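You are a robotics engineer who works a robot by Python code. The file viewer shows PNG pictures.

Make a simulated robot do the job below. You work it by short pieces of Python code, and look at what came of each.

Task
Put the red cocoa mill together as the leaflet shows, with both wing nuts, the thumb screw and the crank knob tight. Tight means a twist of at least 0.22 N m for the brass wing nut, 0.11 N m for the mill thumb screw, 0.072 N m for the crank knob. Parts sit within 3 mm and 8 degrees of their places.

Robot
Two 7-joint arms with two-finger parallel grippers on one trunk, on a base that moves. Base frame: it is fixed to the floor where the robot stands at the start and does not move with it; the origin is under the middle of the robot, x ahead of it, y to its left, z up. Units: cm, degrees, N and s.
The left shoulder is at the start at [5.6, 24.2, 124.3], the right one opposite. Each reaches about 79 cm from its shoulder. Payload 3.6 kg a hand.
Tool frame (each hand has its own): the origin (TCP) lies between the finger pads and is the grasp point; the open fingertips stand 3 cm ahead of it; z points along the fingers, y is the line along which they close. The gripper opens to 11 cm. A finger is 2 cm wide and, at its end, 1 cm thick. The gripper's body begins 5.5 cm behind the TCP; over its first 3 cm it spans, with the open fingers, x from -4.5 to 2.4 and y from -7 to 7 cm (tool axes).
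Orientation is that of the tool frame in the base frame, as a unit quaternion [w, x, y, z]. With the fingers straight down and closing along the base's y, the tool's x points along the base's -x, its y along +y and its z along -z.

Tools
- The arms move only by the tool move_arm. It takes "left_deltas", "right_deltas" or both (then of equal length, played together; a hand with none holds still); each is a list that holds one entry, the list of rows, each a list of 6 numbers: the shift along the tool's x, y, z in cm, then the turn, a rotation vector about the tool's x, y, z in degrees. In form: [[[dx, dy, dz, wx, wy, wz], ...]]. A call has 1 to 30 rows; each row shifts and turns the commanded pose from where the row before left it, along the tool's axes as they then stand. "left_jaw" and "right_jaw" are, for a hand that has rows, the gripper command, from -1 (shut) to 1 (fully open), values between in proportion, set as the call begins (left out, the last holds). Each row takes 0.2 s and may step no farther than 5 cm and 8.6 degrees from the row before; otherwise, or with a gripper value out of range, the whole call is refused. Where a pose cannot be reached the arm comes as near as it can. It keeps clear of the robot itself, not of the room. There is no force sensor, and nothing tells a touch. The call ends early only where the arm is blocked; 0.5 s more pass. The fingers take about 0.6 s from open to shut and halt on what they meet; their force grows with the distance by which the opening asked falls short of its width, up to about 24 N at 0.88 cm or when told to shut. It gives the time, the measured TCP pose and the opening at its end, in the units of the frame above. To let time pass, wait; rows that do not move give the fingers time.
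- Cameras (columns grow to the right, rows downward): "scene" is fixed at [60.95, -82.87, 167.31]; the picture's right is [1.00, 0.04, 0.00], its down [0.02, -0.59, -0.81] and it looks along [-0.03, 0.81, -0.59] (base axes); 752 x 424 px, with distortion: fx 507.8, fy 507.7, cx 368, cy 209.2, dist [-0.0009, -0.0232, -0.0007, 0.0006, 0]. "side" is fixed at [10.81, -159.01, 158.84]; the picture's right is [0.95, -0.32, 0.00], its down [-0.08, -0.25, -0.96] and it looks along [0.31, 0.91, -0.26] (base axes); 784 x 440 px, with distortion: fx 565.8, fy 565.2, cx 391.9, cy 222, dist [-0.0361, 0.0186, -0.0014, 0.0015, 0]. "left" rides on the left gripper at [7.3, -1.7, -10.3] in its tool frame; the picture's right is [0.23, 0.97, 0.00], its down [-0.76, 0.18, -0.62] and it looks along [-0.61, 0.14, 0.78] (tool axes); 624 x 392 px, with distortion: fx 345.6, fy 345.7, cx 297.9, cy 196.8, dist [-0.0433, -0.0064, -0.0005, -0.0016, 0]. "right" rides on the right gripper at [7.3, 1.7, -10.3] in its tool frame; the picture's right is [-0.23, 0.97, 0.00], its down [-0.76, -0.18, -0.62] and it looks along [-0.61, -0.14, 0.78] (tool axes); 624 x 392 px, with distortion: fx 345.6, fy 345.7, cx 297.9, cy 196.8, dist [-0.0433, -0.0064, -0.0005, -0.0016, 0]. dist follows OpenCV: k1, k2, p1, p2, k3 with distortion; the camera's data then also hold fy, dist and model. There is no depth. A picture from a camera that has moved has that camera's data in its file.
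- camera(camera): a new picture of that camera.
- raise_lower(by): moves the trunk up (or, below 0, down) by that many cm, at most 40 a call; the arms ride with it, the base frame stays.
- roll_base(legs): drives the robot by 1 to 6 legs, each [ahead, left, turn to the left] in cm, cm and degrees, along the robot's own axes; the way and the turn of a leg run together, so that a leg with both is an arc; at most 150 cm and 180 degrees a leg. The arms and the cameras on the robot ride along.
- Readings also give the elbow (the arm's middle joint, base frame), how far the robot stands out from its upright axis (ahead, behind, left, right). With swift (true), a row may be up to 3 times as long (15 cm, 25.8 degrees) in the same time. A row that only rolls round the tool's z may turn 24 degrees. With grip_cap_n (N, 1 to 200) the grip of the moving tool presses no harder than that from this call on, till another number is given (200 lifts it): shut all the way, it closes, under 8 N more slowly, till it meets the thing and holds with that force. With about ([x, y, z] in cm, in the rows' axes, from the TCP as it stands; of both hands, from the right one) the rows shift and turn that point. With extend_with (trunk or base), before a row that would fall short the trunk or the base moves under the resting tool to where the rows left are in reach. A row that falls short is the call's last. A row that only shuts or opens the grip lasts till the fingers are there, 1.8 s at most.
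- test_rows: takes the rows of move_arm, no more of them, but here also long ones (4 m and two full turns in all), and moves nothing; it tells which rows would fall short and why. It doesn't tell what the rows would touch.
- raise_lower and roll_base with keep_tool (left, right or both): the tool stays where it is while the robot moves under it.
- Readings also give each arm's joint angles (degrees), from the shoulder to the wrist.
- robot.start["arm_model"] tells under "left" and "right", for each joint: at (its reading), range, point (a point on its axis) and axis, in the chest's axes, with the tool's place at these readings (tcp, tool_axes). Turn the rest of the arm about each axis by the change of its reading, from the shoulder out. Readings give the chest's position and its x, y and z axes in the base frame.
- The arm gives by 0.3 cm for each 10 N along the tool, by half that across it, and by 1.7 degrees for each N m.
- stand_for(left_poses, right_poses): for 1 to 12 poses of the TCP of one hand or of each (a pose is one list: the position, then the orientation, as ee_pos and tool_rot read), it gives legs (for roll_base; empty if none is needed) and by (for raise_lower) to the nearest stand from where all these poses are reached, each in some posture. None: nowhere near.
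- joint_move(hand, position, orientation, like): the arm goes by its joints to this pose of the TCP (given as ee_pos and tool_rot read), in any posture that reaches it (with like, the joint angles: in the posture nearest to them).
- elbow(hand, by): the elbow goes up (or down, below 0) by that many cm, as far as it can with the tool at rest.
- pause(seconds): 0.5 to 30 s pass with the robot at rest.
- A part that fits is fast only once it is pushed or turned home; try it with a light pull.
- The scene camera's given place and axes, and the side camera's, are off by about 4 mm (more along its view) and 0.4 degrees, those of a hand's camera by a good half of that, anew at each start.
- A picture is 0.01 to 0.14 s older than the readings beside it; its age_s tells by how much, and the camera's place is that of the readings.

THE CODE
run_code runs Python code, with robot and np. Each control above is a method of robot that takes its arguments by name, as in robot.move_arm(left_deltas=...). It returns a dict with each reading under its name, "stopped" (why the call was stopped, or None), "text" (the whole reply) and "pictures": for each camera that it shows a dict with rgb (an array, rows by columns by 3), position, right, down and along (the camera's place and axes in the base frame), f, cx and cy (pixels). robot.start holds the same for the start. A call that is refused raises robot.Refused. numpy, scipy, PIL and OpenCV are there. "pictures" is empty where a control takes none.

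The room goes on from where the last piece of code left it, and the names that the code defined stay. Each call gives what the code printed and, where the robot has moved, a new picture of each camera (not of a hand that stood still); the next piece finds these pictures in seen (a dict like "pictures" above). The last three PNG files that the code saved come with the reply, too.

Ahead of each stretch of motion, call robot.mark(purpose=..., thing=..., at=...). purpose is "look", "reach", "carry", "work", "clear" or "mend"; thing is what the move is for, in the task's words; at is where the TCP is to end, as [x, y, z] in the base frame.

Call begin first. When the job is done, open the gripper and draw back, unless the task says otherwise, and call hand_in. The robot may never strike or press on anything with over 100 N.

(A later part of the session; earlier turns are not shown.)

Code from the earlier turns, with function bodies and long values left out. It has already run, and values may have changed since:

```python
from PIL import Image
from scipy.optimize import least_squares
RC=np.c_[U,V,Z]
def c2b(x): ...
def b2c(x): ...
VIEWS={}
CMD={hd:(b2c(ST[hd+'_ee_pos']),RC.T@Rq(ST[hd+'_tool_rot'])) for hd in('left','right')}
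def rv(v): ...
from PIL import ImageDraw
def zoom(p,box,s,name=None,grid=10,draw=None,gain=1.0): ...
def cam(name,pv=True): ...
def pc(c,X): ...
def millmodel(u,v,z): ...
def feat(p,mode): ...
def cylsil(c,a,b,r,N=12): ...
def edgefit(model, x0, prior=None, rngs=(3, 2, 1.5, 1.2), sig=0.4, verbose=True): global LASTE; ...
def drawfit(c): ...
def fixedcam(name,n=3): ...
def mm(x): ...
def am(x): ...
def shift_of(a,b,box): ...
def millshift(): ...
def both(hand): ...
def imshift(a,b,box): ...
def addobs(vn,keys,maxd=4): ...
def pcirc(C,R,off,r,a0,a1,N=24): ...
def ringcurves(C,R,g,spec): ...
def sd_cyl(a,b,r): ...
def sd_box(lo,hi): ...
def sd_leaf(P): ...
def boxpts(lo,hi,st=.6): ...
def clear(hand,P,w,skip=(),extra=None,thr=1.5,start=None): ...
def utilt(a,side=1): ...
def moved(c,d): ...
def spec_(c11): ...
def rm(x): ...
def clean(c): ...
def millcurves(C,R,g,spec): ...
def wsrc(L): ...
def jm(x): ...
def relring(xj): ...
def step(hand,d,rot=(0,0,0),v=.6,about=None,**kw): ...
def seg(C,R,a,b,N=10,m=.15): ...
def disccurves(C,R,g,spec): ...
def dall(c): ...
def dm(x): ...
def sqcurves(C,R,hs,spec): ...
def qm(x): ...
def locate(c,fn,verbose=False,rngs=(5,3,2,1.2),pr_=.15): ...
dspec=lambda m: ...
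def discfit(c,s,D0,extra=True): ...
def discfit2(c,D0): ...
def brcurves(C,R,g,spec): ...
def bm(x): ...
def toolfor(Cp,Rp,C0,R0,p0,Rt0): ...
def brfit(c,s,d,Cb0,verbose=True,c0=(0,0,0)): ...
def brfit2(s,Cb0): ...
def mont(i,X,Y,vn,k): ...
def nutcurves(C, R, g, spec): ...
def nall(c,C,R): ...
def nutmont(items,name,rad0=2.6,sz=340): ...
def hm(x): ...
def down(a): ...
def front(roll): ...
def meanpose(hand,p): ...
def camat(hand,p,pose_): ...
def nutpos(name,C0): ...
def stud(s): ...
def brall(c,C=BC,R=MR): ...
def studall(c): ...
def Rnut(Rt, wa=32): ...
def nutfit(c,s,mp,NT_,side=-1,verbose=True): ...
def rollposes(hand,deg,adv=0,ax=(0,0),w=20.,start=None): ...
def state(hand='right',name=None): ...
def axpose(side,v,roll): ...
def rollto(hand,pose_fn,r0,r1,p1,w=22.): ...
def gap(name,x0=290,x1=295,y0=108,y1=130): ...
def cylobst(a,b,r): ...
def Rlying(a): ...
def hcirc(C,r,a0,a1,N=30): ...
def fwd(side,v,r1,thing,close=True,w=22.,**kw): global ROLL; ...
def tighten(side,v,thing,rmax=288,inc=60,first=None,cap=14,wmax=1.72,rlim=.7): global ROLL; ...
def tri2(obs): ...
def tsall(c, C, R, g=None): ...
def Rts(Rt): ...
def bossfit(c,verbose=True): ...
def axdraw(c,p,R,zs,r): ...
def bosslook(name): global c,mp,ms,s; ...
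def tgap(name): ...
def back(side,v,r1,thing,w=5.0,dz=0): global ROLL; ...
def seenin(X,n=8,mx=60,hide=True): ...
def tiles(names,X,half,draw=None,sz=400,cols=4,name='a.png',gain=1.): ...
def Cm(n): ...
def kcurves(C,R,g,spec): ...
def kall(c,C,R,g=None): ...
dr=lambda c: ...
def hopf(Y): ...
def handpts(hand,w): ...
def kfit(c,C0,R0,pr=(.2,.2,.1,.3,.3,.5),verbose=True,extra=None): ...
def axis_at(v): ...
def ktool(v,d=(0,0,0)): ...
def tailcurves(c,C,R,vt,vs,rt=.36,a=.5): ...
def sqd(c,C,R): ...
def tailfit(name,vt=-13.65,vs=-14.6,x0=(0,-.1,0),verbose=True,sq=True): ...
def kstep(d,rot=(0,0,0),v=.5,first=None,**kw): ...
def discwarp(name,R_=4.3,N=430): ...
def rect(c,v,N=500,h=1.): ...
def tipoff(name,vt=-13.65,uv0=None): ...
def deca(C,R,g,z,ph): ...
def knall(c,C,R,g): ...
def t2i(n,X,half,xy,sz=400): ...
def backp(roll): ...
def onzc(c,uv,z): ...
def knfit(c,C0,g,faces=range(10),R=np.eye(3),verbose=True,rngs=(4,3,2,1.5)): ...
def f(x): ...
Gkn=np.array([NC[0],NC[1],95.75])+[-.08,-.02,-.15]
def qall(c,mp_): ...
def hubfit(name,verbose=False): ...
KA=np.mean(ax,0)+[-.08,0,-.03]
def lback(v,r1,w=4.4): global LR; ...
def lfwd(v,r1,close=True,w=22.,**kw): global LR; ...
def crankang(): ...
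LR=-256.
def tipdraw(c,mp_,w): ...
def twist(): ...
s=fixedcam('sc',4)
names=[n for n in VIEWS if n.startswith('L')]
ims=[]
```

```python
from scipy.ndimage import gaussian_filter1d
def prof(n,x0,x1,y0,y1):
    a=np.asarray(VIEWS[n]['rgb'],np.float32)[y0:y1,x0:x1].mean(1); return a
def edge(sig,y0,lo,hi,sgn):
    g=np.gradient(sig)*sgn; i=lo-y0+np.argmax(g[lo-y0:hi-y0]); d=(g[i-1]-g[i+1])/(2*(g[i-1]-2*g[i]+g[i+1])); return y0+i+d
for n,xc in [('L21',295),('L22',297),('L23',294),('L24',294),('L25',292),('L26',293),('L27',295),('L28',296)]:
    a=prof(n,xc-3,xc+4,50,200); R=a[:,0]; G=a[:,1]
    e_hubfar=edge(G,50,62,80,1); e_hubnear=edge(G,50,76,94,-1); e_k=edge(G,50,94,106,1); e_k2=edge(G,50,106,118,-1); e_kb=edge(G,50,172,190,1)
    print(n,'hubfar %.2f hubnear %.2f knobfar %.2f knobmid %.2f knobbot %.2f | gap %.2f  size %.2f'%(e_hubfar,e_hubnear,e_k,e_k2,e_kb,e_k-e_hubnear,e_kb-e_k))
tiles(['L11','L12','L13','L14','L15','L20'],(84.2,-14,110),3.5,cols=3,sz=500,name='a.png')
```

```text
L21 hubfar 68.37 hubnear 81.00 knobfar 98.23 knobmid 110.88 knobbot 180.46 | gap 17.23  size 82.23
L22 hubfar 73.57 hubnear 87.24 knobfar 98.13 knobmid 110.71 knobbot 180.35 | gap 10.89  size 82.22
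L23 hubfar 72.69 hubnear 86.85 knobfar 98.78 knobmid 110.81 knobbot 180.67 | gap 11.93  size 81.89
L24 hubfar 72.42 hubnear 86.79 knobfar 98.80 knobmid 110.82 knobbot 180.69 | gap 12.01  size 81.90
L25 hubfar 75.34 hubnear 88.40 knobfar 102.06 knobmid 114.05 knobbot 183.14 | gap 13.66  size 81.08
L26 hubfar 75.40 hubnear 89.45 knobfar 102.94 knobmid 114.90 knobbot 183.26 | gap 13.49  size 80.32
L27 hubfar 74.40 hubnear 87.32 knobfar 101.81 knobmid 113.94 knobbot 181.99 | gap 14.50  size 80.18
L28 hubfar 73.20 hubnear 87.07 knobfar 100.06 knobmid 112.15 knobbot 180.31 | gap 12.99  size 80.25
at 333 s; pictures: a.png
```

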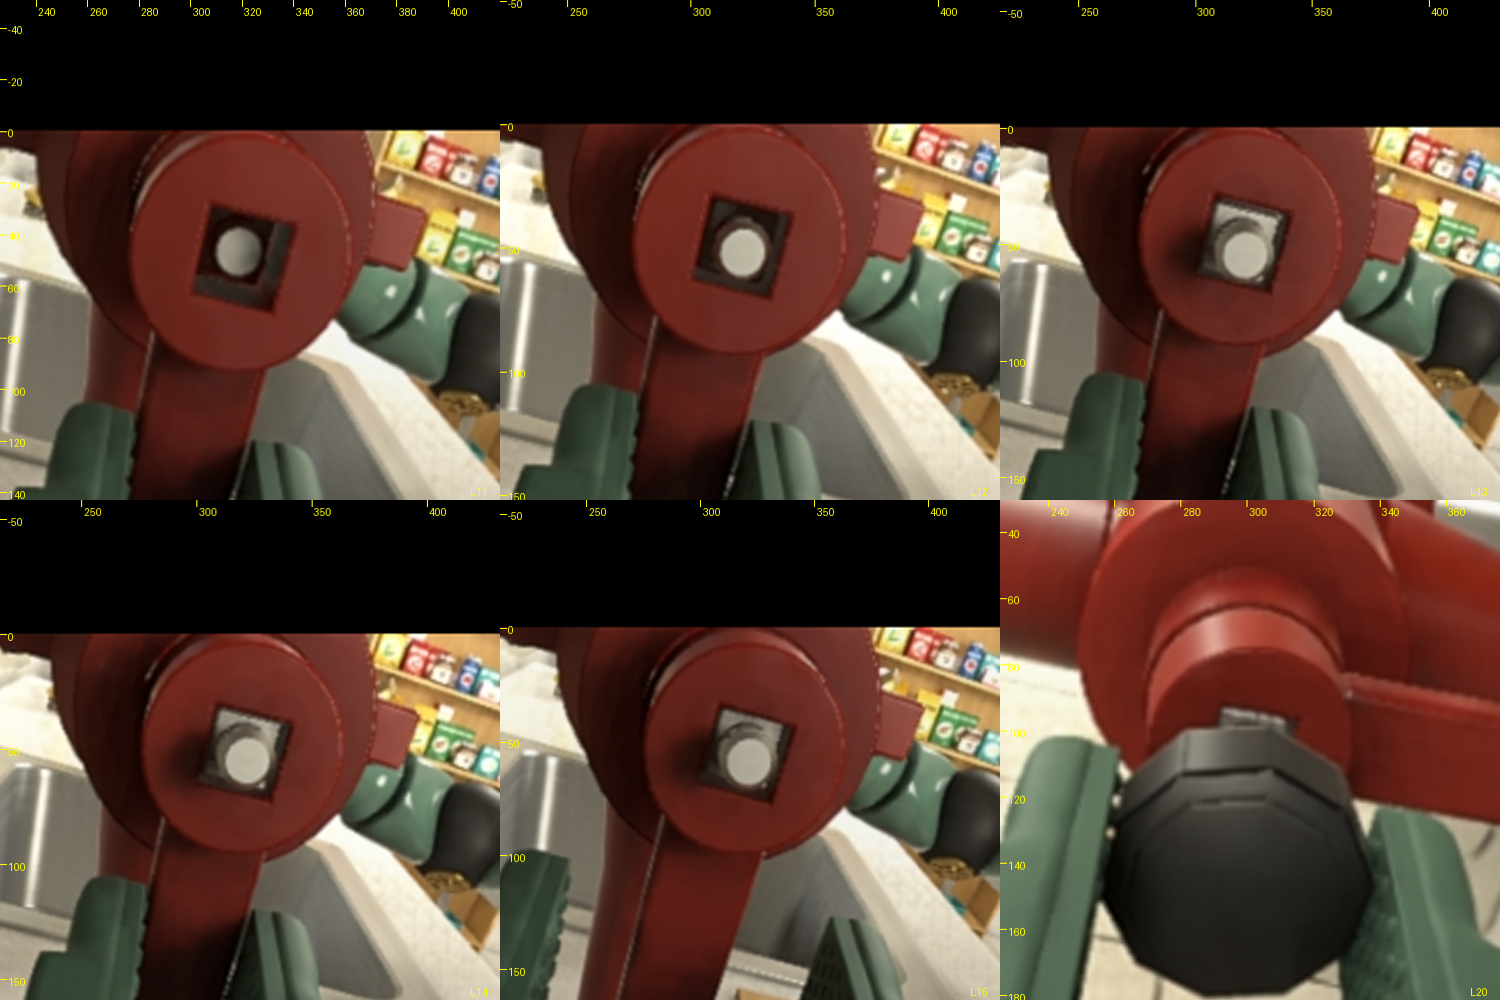

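```python
print(Gkn)
def kfit2(n,verbose=False):
    c=Cm(n); p,R=b2c(VIEWS[n]['tp']),RC.T@VIEWS[n]['tR']
    # frame: z toward hand, x toward camera
    F=np.c_[R[:,0],-R[:,1],-R[:,2]]
    return c,p,F
c,p,F=kfit2('L22')
dr=[]
Rr=Gkn[0]
for zz,col in((-1.2,(0,255,255)),(-1.9,(255,0,255))):
    dr.append((pc(c,deca(p,F,Rr,zz,18)),col,'line'))
zoom(c,(240,50,360,200),6,name='a.png',draw=dr,gain=1.6)
```

```text
[ 55.51 -36.75  95.6 ]
at 333 s; pictures: a.png
```

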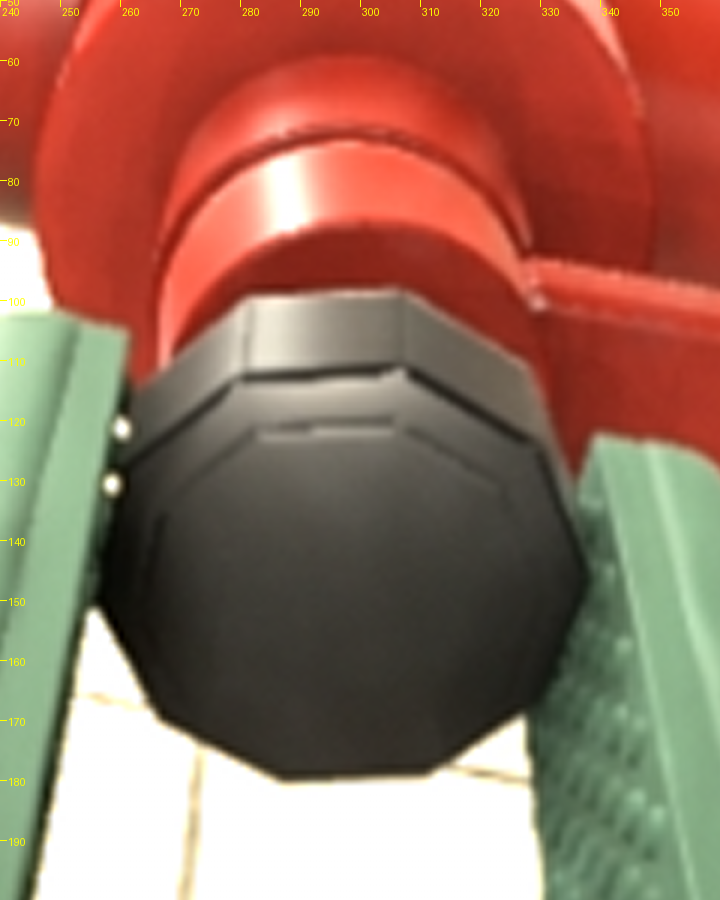

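```python
Rr=1.63
uvn=np.array([(279.5,113),(307,111.5),(329,124),(337.5,146),(311,179),(287,180),(267,169.5),(257,150)]); idx=[0,1,2,3,5,6,7,8]
uvf=np.array([(281.5,99.5),(306.5,98),(327.5,111)])
c,p,F=kfit2('L22')
best=None
for sg in (1,-1):
    def f(x):
        V=deca(p+F@x[:3],F,Rr,0,x[3]); W=deca(p+F@x[:3],F,Rr,-x[4],x[3])
        ii=[(sg*i)%10 for i in idx]; return np.r_[(pc(c,V[ii])-uvn).ravel(),(pc(c,W[ii[:3]])-uvf).ravel()]
    s=least_squares(f,[0,0,-1,0,.8]); print(sg,s.x.round(2),np.std(s.fun).round(2))
    if best is None or s.cost<best[0]: best=(s.cost,s.x,sg)
xk,sgk=best[1],best[2]
RES={}
ims=[]
for n in ['L22','L23','L24','L25','L26','L27','L28']:
    c,p,F=kfit2(n); src=c.get('src',c)
    def model(x):
        Fk=F@rv([x[4],x[5],0]); C=p+F@x[:3]
        V=deca(C,Fk,Rr,0,x[3]); W=deca(C,Fk,Rr,-xk[4],x[3]); L=[]
        def e(V,i): a,b=V[(sgk*i)%10],V[(sgk*(i+1))%10]; return np.linspace(a*.85+b*.15,a*.15+b*.85,8)
        for i in (4,5,6,7): L.append((c,e(V,i),dict(src=src,thr=1.)))
        for i in (9,0,1): L.append((c,e(W,i),dict(src=src,thr=1.)))
        return L
    x0=np.r_[xk[:4],0,0]
    if n in('L25','L26','L27'): x0[0]-=.12
    x=edgefit(model,x0,[.3,.3,.5,5,.01,.01],rngs=(4,3,2,1.5),verbose=False); dk=drawfit(c)
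    Ck=p+F@x[:3]
    H0=np.array([84.26,-14.38,109.95])
    def hm(y):
        C=H0+y[:3]; t=np.radians(np.linspace(-55,40,24)); u=F[:,0][None]*np.cos(t)[:,None]+F[:,1][None]*np.sin(t)[:,None]
        return [(c,C+1.47*u,dict(src=src,thr=1.))]
    RES[n]=(Ck,x)
    print(n,'knob tool',x.round(2),'uvz',Ck.round(2))
    im=zoom(c,(240,50,360,200),3.3,draw=dk+[(pc(c,hm(np.zeros(3))[0][1]),(0,255,0),'line')],gain=1.4); ims.append(np.array(im))
ims.append(0*ims[0])
Image.fromarray(np.vstack([np.hstack(ims[:4]),np.hstack(ims[4:])])).save('a.png')
```

```text
1 [ -27.4    -6.41  -49.91 -124.48   21.99] 23.52
-1 [-0.13 -0.06 -2.06 35.    1.23] 0.33
L22 knob tool [-0.02 -0.04 -1.84 34.76  0.   -0.  ] uvz [ 84.31 -11.58 110.1 ]
L23 knob tool [-0.   -0.08 -1.73 34.48 -0.   -0.  ] uvz [ 84.37 -12.1  109.82]
L24 knob tool [-0.01 -0.02 -1.88 34.6  -0.   -0.  ] uvz [ 84.45 -11.7  109.87]
L25 knob tool [-0.16  0.11 -1.92 34.18  0.   -0.  ] uvz [ 84.48 -11.73 110.1 ]
L26 knob tool [-0.19  0.04 -1.95 33.64 -0.   -0.  ] uvz [ 84.53 -11.88 109.82]
L27 knob tool [-0.25 -0.09 -2.08 32.8   0.   -0.  ] uvz [ 84.6 -11.8 110. ]
L28 knob tool [-0.16 -0.08 -2.02 33.59  0.   -0.  ] uvz [ 84.44 -12.01 109.8 ]
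at 333 s; pictures: a.png
```

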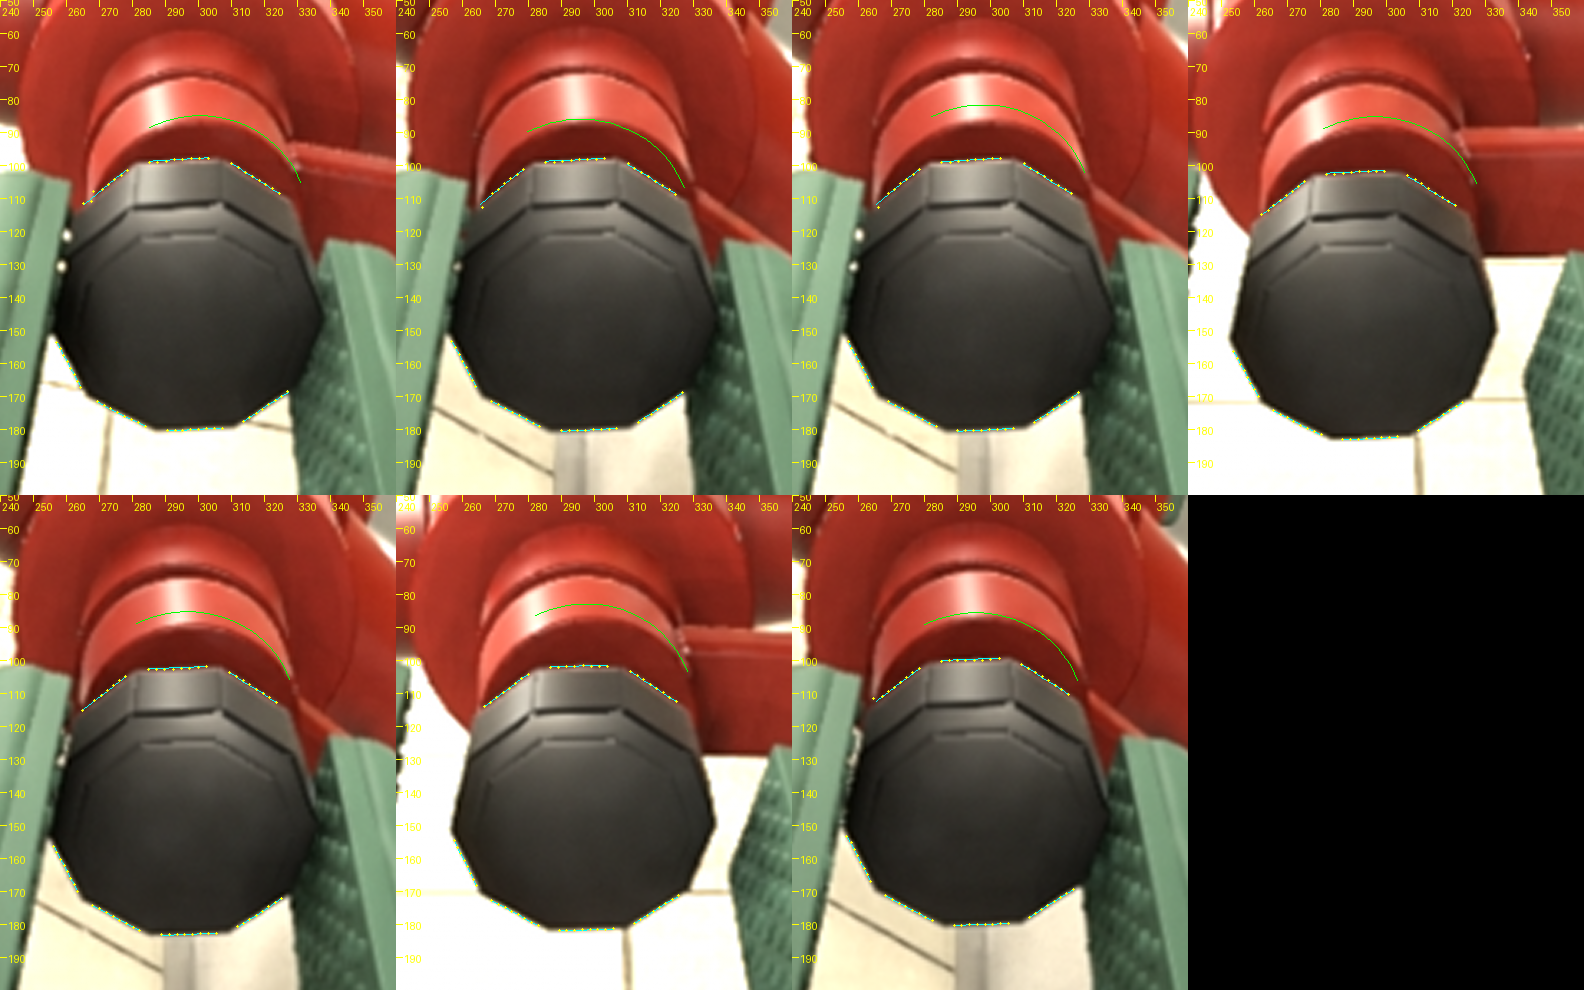

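```python
lback(-10.05,-256)
state('left','L29')
lfwd(-10.25,68,grip_cap_n=12)
twist(); state('left','L30')
def kmeas(n,x0=None):
    c,p,F=kfit2(n); src=c.get('src',c)
    def model(x):
        C=p+F@x[:3]
        V=deca(C,F,Rr,0,x[3]); W=deca(C,F,Rr,-xk[4],x[3]); L=[]
        def e(V,i): a,b=V[(sgk*i)%10],V[(sgk*(i+1))%10]; return np.linspace(a*.85+b*.15,a*.15+b*.85,8)
        for i in (4,5,6,7): L.append((c,e(V,i),dict(src=src,thr=1.)))
        for i in (9,0,1): L.append((c,e(W,i),dict(src=src,thr=1.)))
        return L
    x=edgefit(model,x0 if x0 is not None else [-.15,-.05,-2.0,33.5],[.3,.3,.5,5],rngs=(5,4,3,2,1.5),verbose=False); dk=drawfit(c)
    print(n,'knob tool',x.round(2),'uvz',(p+F@x[:3]).round(2))
    return np.array(zoom(c,(240,50,360,200),4,draw=dk,gain=1.4))
Image.fromarray(np.hstack([kmeas(n) for n in ('L28','L29','L30')])).save('a.png')
```

```text
tool err xyz [-0.32  0.07 -0.05] rot [ 0.1  0.  -0.5] uvz [0.33 0.05 0.01] w 4.4 v -10.0 j7 145.8 elb [ 55.9  12.8 107.5] t 337.4
roll 68 left rz -0.5 right rz 0.21 wl 3.0 wr 8.54 left v -10.18 j7r -148.6 t 342.7 None
tool err xyz [-0.17 -0.22 -0.07] rot [-0.27 -0.02 -0.5 ] uvz [0.24 0.07 0.14] w 3.0 v -10.18 j7 -166.4 elb [ 56.9  10.  101.1] t 342.7
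L28 knob tool [-0.16 -0.08 -2.02 33.56] uvz [ 84.44 -12.01 109.8 ]
L29 knob tool [-0.13  0.01 -1.94 34.33] uvz [ 84.59 -11.89 110.01]
L30 knob tool [-0.18  0.04 -1.92 38.15] uvz [ 84.51 -12.1  110.02]
at 343 s; pictures: scene, side, a.png
```

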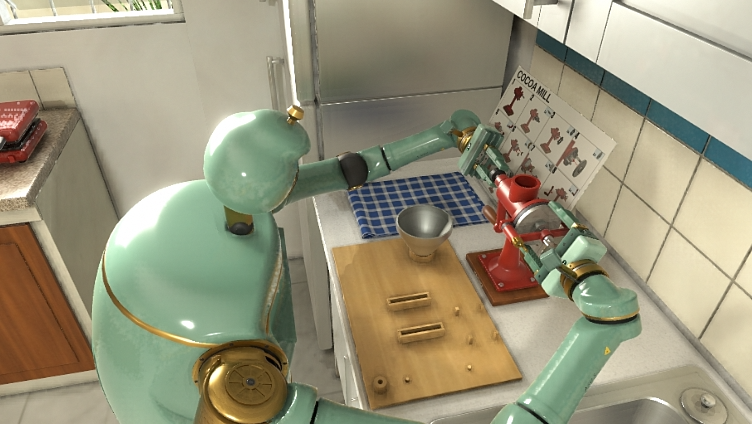

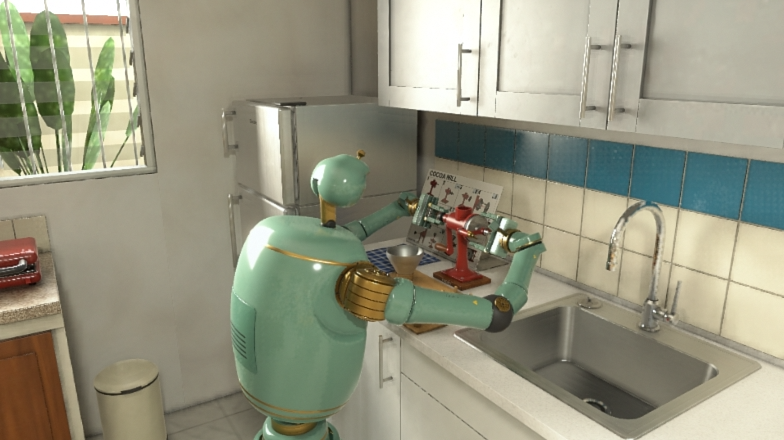

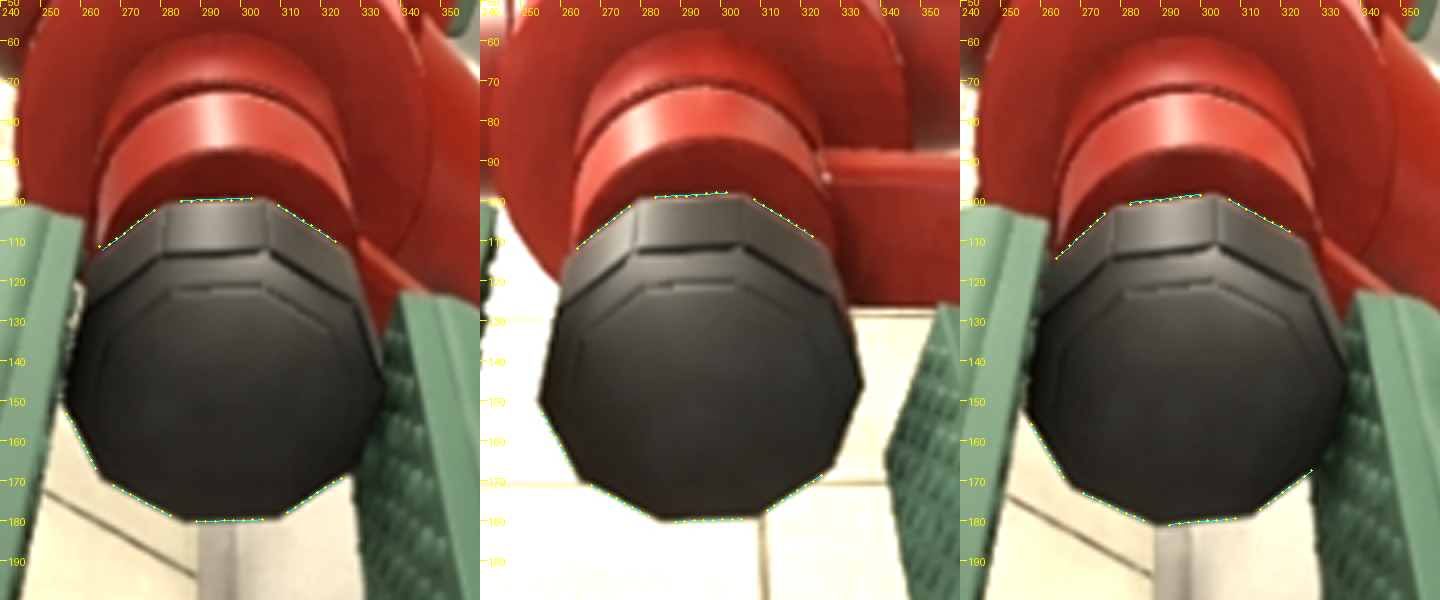

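```python
sA=fixedcam('sc',4)
lback(-10.1,-112)
state('left','L31')
sB=fixedcam('sc',4)
im=kmeas('L31')
tiles([sA,sB],(84.2,-13,110),4,cols=2,sz=600,name='b.png')
Image.fromarray(np.hstack([kmeas('L30'),im])).save('a.png')
```

```text
tool err xyz [ 0.09 -0.01 -0.1 ] rot [ 0.02 -0.33 -0.32] uvz [ 0.08  0.1  -0.04] w 4.43 v -10.0 j7 8.5 elb [ 56.4  12.  104.1] t 345.8
L31 knob tool [-0.32 -0.03 -2.24 38.03] uvz [ 84.   -12.15 110.02]
L30 knob tool [-0.18  0.04 -1.92 38.15] uvz [ 84.51 -12.1  110.02]
at 346 s; pictures: scene, left, side, b.png, a.png
```

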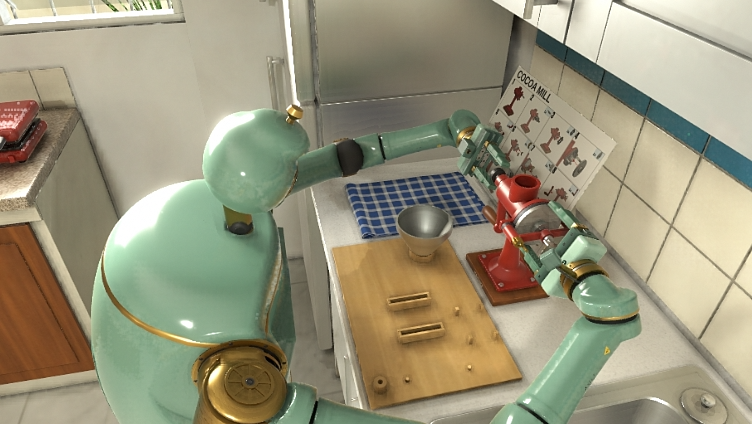

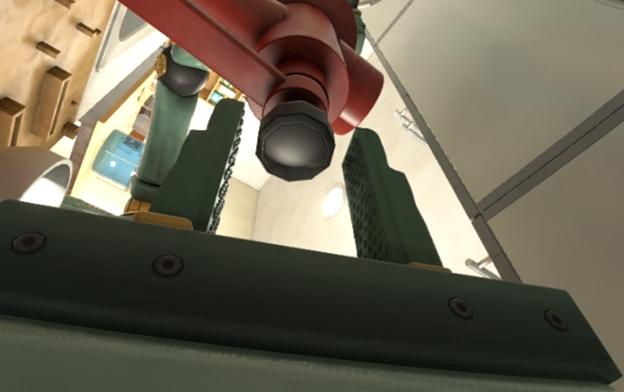

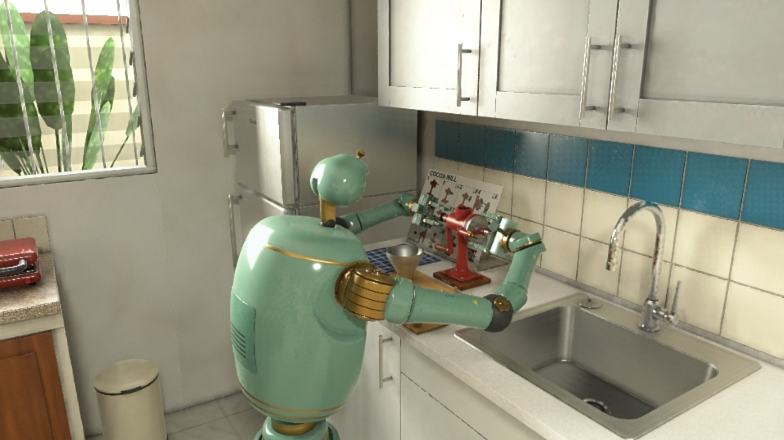

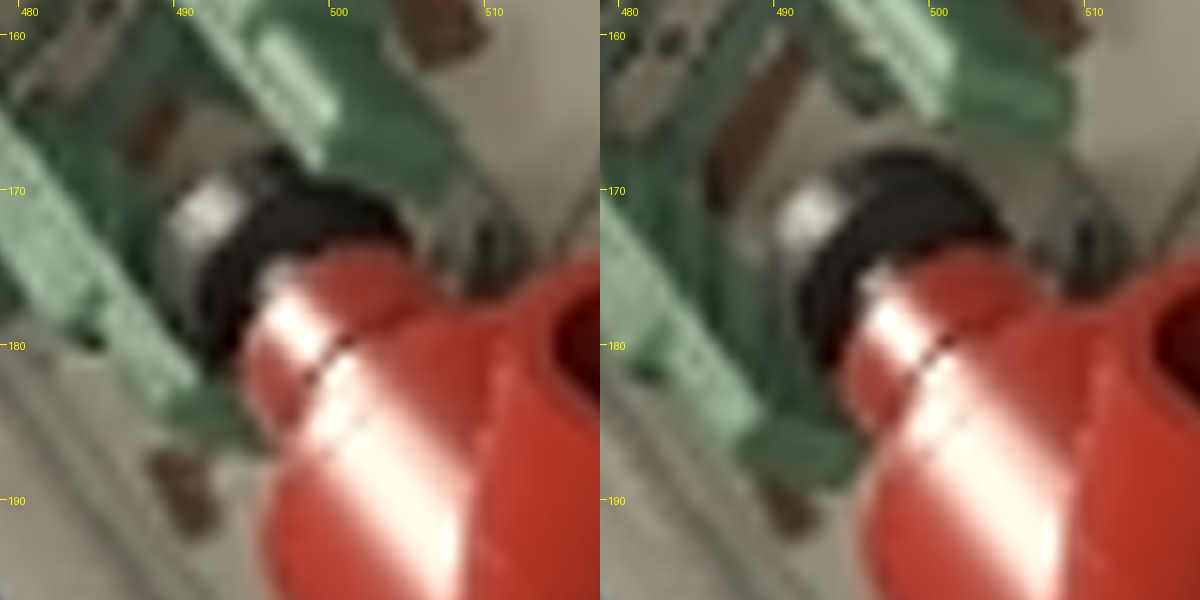

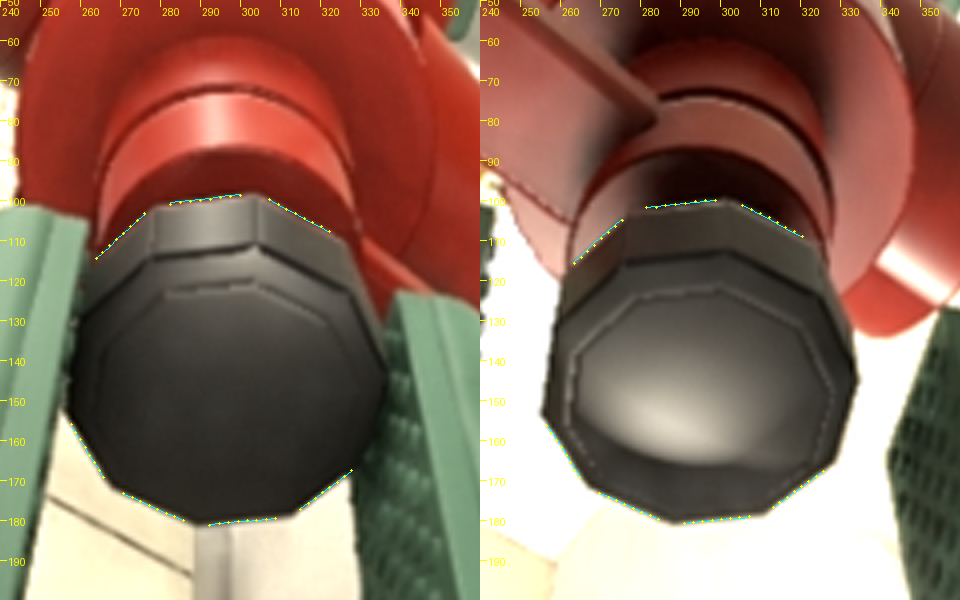

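```python
L=np.array([98.4,0,105.2])
cands=[]
for n,v in VIEWS.items():
    if v.get('hand') not in('left','right'): continue
    try: c=cam(n)
    except Exception as e: continue
    pts=np.array([[93.5,-15,93],[93.5,0,93],[96,-15,99],[96,0,99],[98,-10,104],[96,15,99]])
    dep=(c2b(pts)-c['position'])@c['along']; uv=pc(c,pts); ok=(dep>3)&(uv[:,0]>0)&(uv[:,0]<624)&(uv[:,1]>0)&(uv[:,1]<392)
    if ok.sum()>=3: cands.append((n,int(ok.sum()),round(float(np.linalg.norm(c2b(pts[2])-c['position'])),0)))
print(cands)
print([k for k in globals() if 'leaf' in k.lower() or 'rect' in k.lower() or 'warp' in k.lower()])
import os; print(os.listdir('.'))
```

```text
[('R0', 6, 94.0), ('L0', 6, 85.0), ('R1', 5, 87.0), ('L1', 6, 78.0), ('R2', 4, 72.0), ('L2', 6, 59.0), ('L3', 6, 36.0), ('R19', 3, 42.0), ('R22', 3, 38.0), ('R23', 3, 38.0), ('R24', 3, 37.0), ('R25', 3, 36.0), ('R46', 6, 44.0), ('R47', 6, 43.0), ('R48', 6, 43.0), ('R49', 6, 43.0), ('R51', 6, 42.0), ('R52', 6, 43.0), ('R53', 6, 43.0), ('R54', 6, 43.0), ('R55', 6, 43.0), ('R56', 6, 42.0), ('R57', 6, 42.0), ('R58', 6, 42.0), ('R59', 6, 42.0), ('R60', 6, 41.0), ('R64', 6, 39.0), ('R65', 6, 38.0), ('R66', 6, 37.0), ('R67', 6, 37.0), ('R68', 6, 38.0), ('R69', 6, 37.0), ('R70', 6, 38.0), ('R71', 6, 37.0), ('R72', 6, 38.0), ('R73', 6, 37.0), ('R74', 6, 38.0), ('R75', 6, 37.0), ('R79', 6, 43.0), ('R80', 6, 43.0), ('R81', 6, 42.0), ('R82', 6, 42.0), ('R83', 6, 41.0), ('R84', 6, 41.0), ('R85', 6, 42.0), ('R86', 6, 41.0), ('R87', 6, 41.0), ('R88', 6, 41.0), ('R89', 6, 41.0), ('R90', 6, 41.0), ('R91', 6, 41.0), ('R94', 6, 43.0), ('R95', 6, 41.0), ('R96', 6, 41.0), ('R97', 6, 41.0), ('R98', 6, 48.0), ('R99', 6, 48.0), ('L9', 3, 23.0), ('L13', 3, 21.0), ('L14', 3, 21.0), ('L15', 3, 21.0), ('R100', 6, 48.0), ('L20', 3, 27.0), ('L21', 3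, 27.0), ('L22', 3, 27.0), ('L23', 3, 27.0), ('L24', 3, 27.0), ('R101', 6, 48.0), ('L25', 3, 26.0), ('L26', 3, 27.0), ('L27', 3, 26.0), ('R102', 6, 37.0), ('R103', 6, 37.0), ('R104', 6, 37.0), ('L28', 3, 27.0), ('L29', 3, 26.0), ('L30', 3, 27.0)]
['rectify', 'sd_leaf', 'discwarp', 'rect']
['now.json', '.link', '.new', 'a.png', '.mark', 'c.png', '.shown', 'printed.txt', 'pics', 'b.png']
at 346 s; pictures: none, as the robot has not moved
```

```python
zoom(cam('L3'),(0,0,624,392),2.4,name='a.png',grid=50)
zoom(cam('L2'),(0,0,624,392),2.4,name='b.png',grid=50)
```

```text
at 346 s; pictures: a.png, b.png
```

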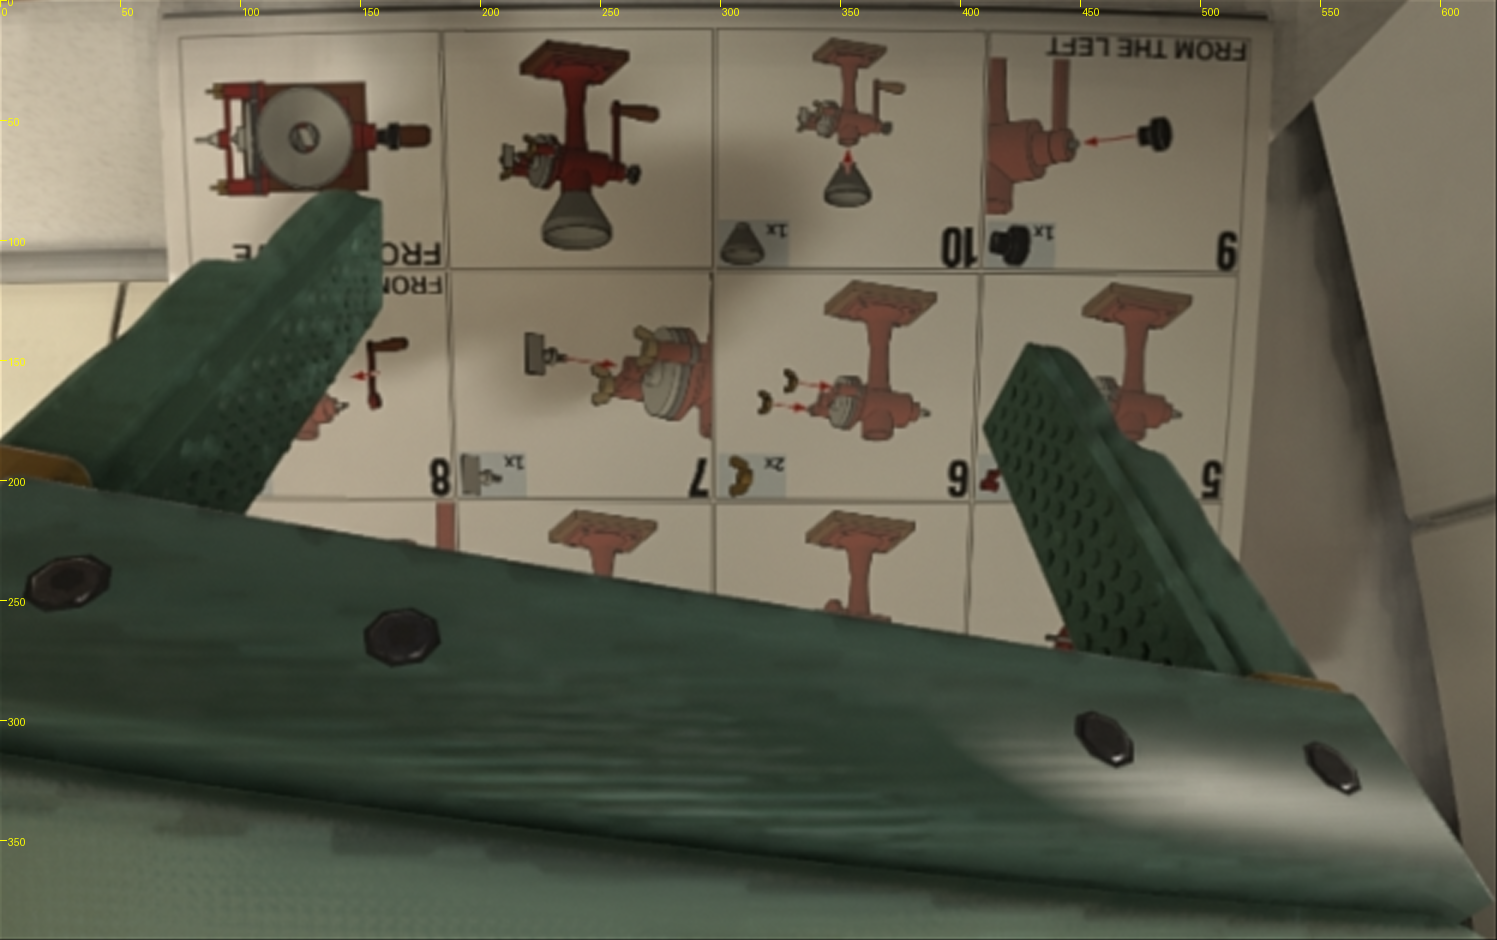

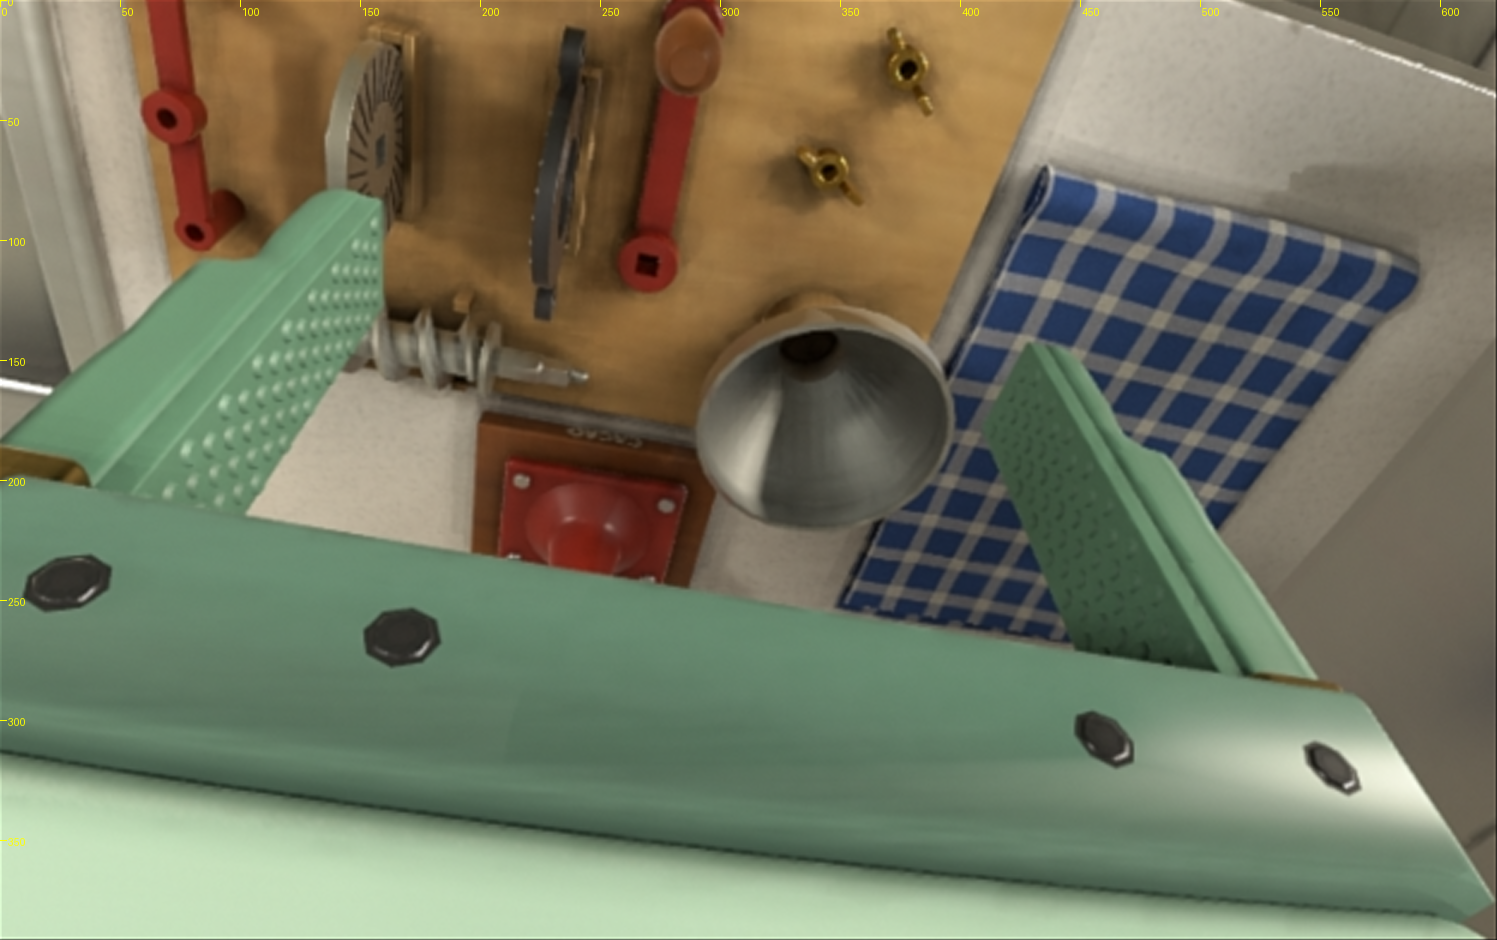

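```python
c=cam('L3')
a=zoom(c,(400,10,525,120),9,gain=1.7).rotate(180); b=zoom(c,(75,20,195,95),9.4,gain=2.).rotate(180)
a.save('a.png'); b.save('b.png')
zoom(c,(195,10,295,110),9,gain=2.).rotate(180).save('c.png')
```

```text
at 346 s; pictures: a.png, b.png, c.png
```

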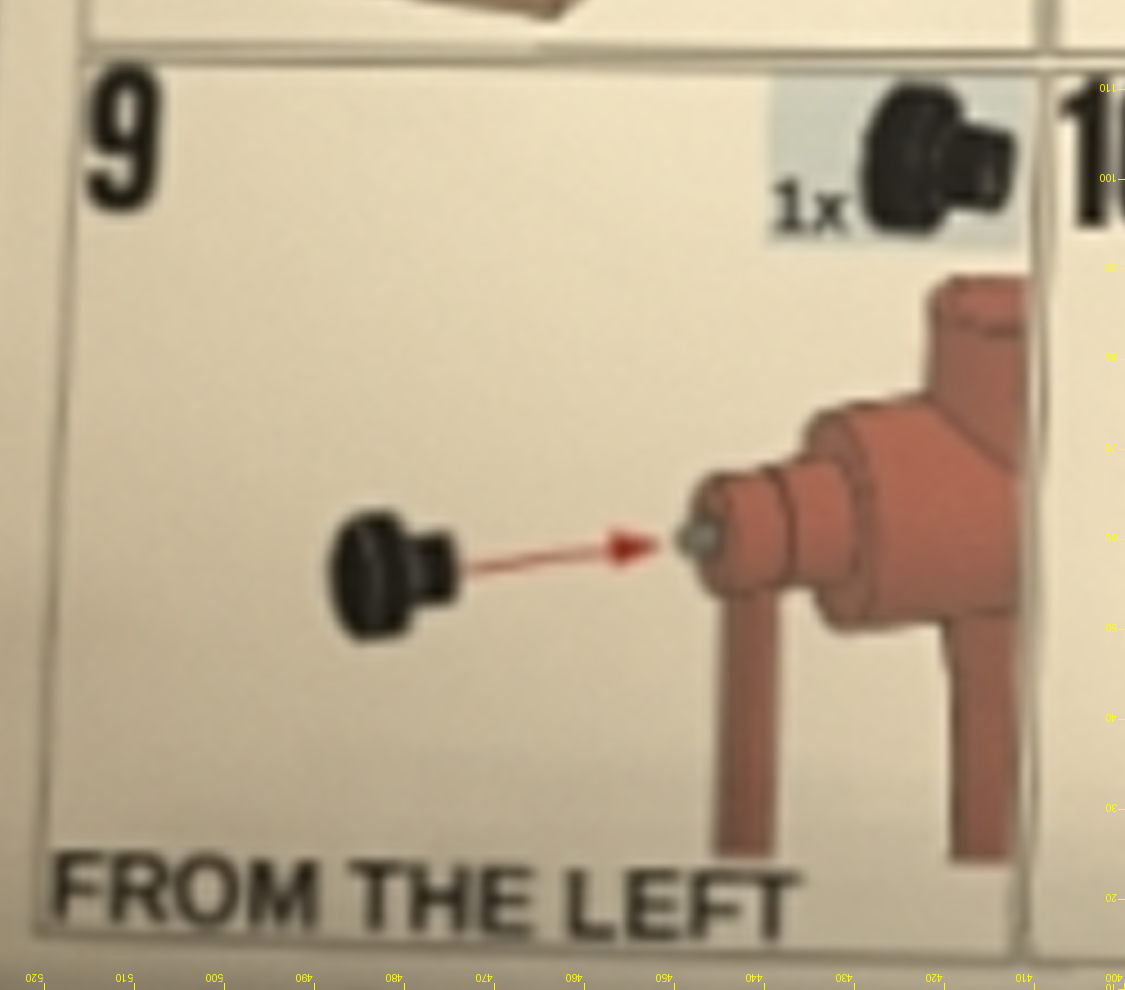

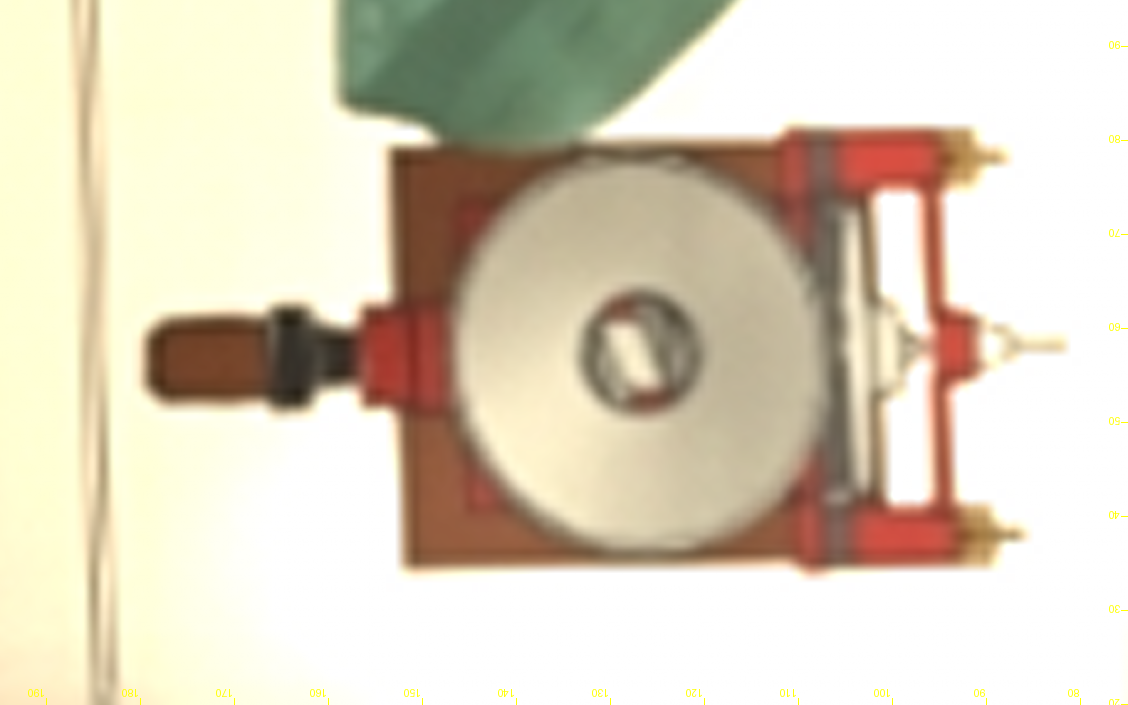

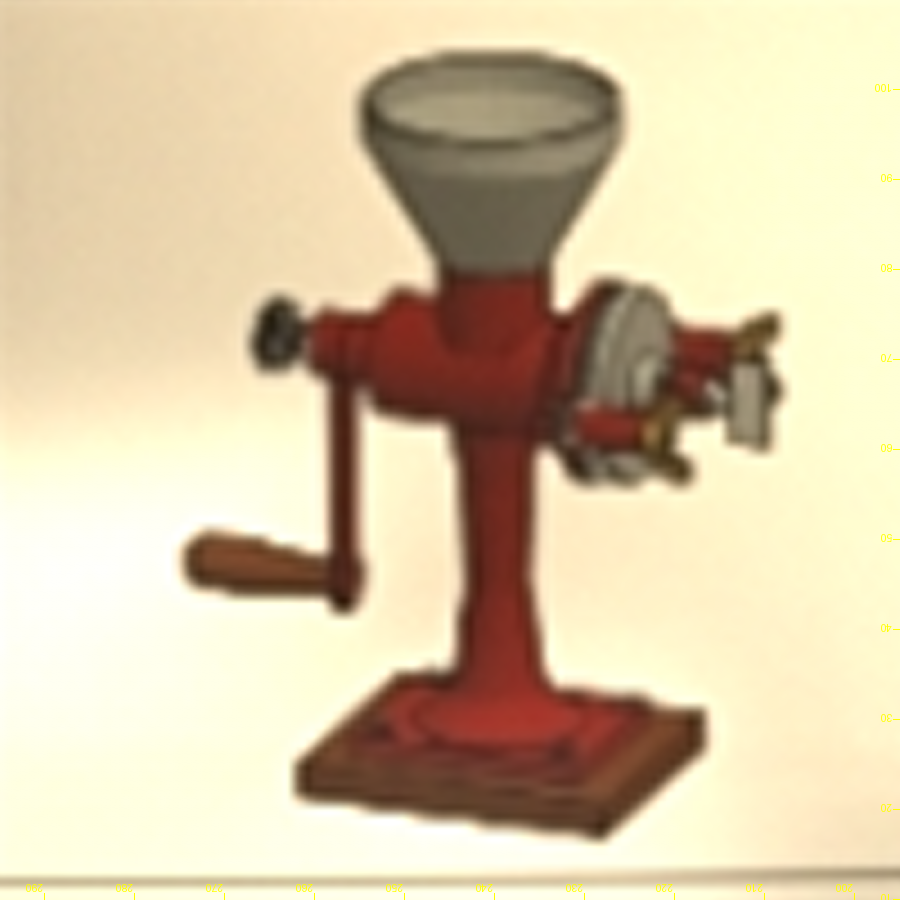

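```python
lback(-10.1,-256)
lfwd(-10.15,-76,grip_cap_n=12)
twist(); state('left','L32')
s=crankang()
Image.fromarray(np.hstack([kmeas('L31'),kmeas('L32',[-.15,-.05,-2.0,38])])).save('a.png')
```

```text
roll -76 left rz -0.09 right rz 0.18 wl 3.06 wr 8.54 left v -10.15 j7r -148.8 t 351.1 None
tool err xyz [ 0.12 -0.06  0.  ] rot [-0.21 -0.15 -0.09] uvz [ 0.13 -0.   -0.03] w 3.06 v -10.15 j7 -25.9 elb [ 55.7  11.3 103. ] t 351.1
handle shift px (array([ 0.77, -2.02], dtype=float32), 0.457) disc (array([ 0.2 , -0.31], dtype=float32), 0.926)
L31 knob tool [-0.32 -0.03 -2.24 38.03] uvz [ 84.   -12.15 110.02]
L32 knob tool [-0.14  0.   -2.11 37.52] uvz [ 84.13 -12.2  109.91]
at 351 s; pictures: scene, left, side, a.png
```

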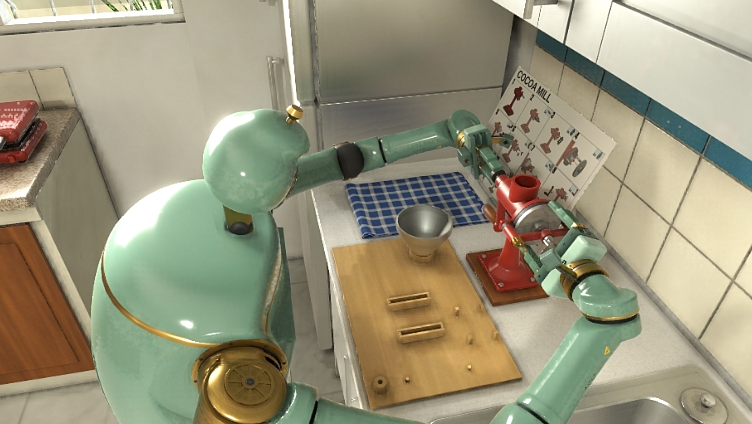

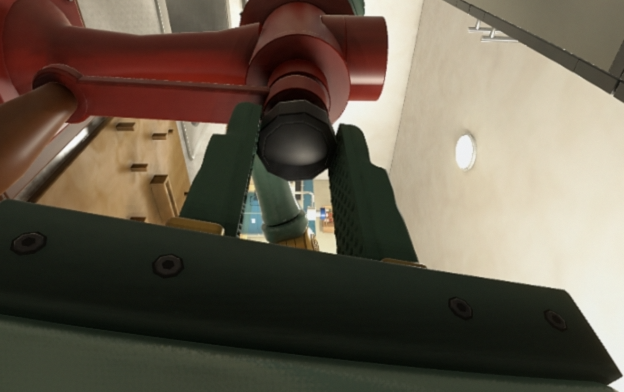

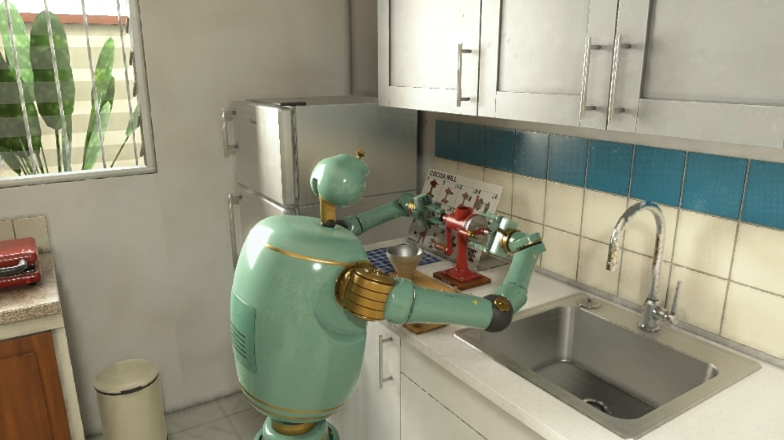

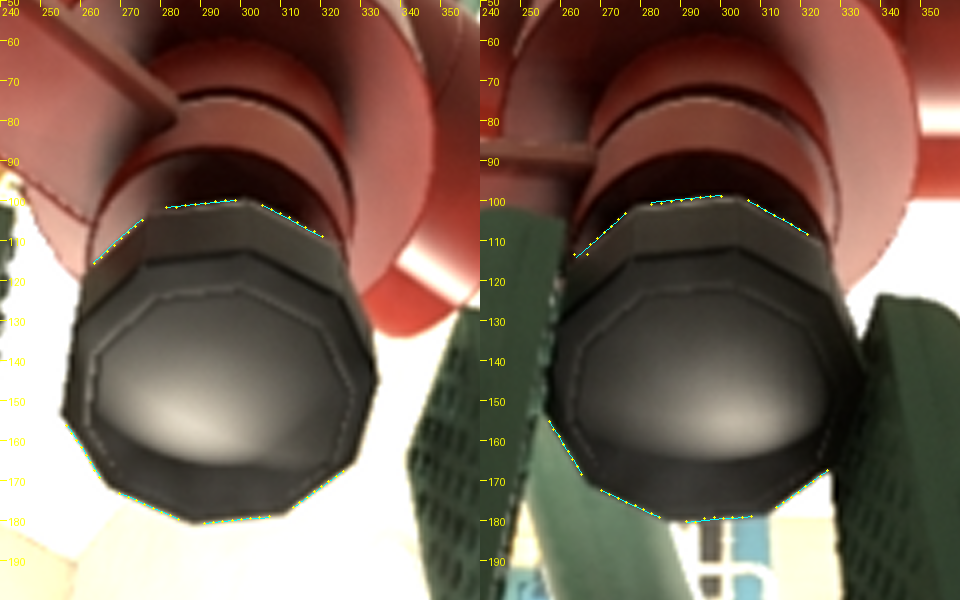

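```python
lfwd(-10.2,68,close=False,grip_cap_n=12)
twist(); state('left','L33')
s=crankang()
Image.fromarray(np.hstack([kmeas('L30',[-.15,-.05,-2.0,38]),kmeas('L33',[-.15,-.05,-2.0,38])])).save('a.png')
```

```text
roll 68 left rz -0.48 right rz -0.05 wl 3.03 wr 8.54 left v -10.18 j7r -149.1 t 353.4 None
tool err xyz [ 0.04 -0.19 -0.02] rot [ 0.04  0.15 -0.48] uvz [0.03 0.02 0.19] w 3.03 v -10.18 j7 -166.3 elb [ 56.7  10.1 100.8] t 353.4
handle shift px (array([-4.38,  2.63], dtype=float32), 0.358) disc (array([ 0.1 , -0.19], dtype=float32), 0.932)
L30 knob tool [-0.18  0.04 -1.92 38.24] uvz [ 84.51 -12.1  110.02]
L33 knob tool [ 0.64  0.11 -0.64 36.03] uvz [ 83.66 -10.82 110.51]
at 353 s; pictures: scene, left, side, a.png
```

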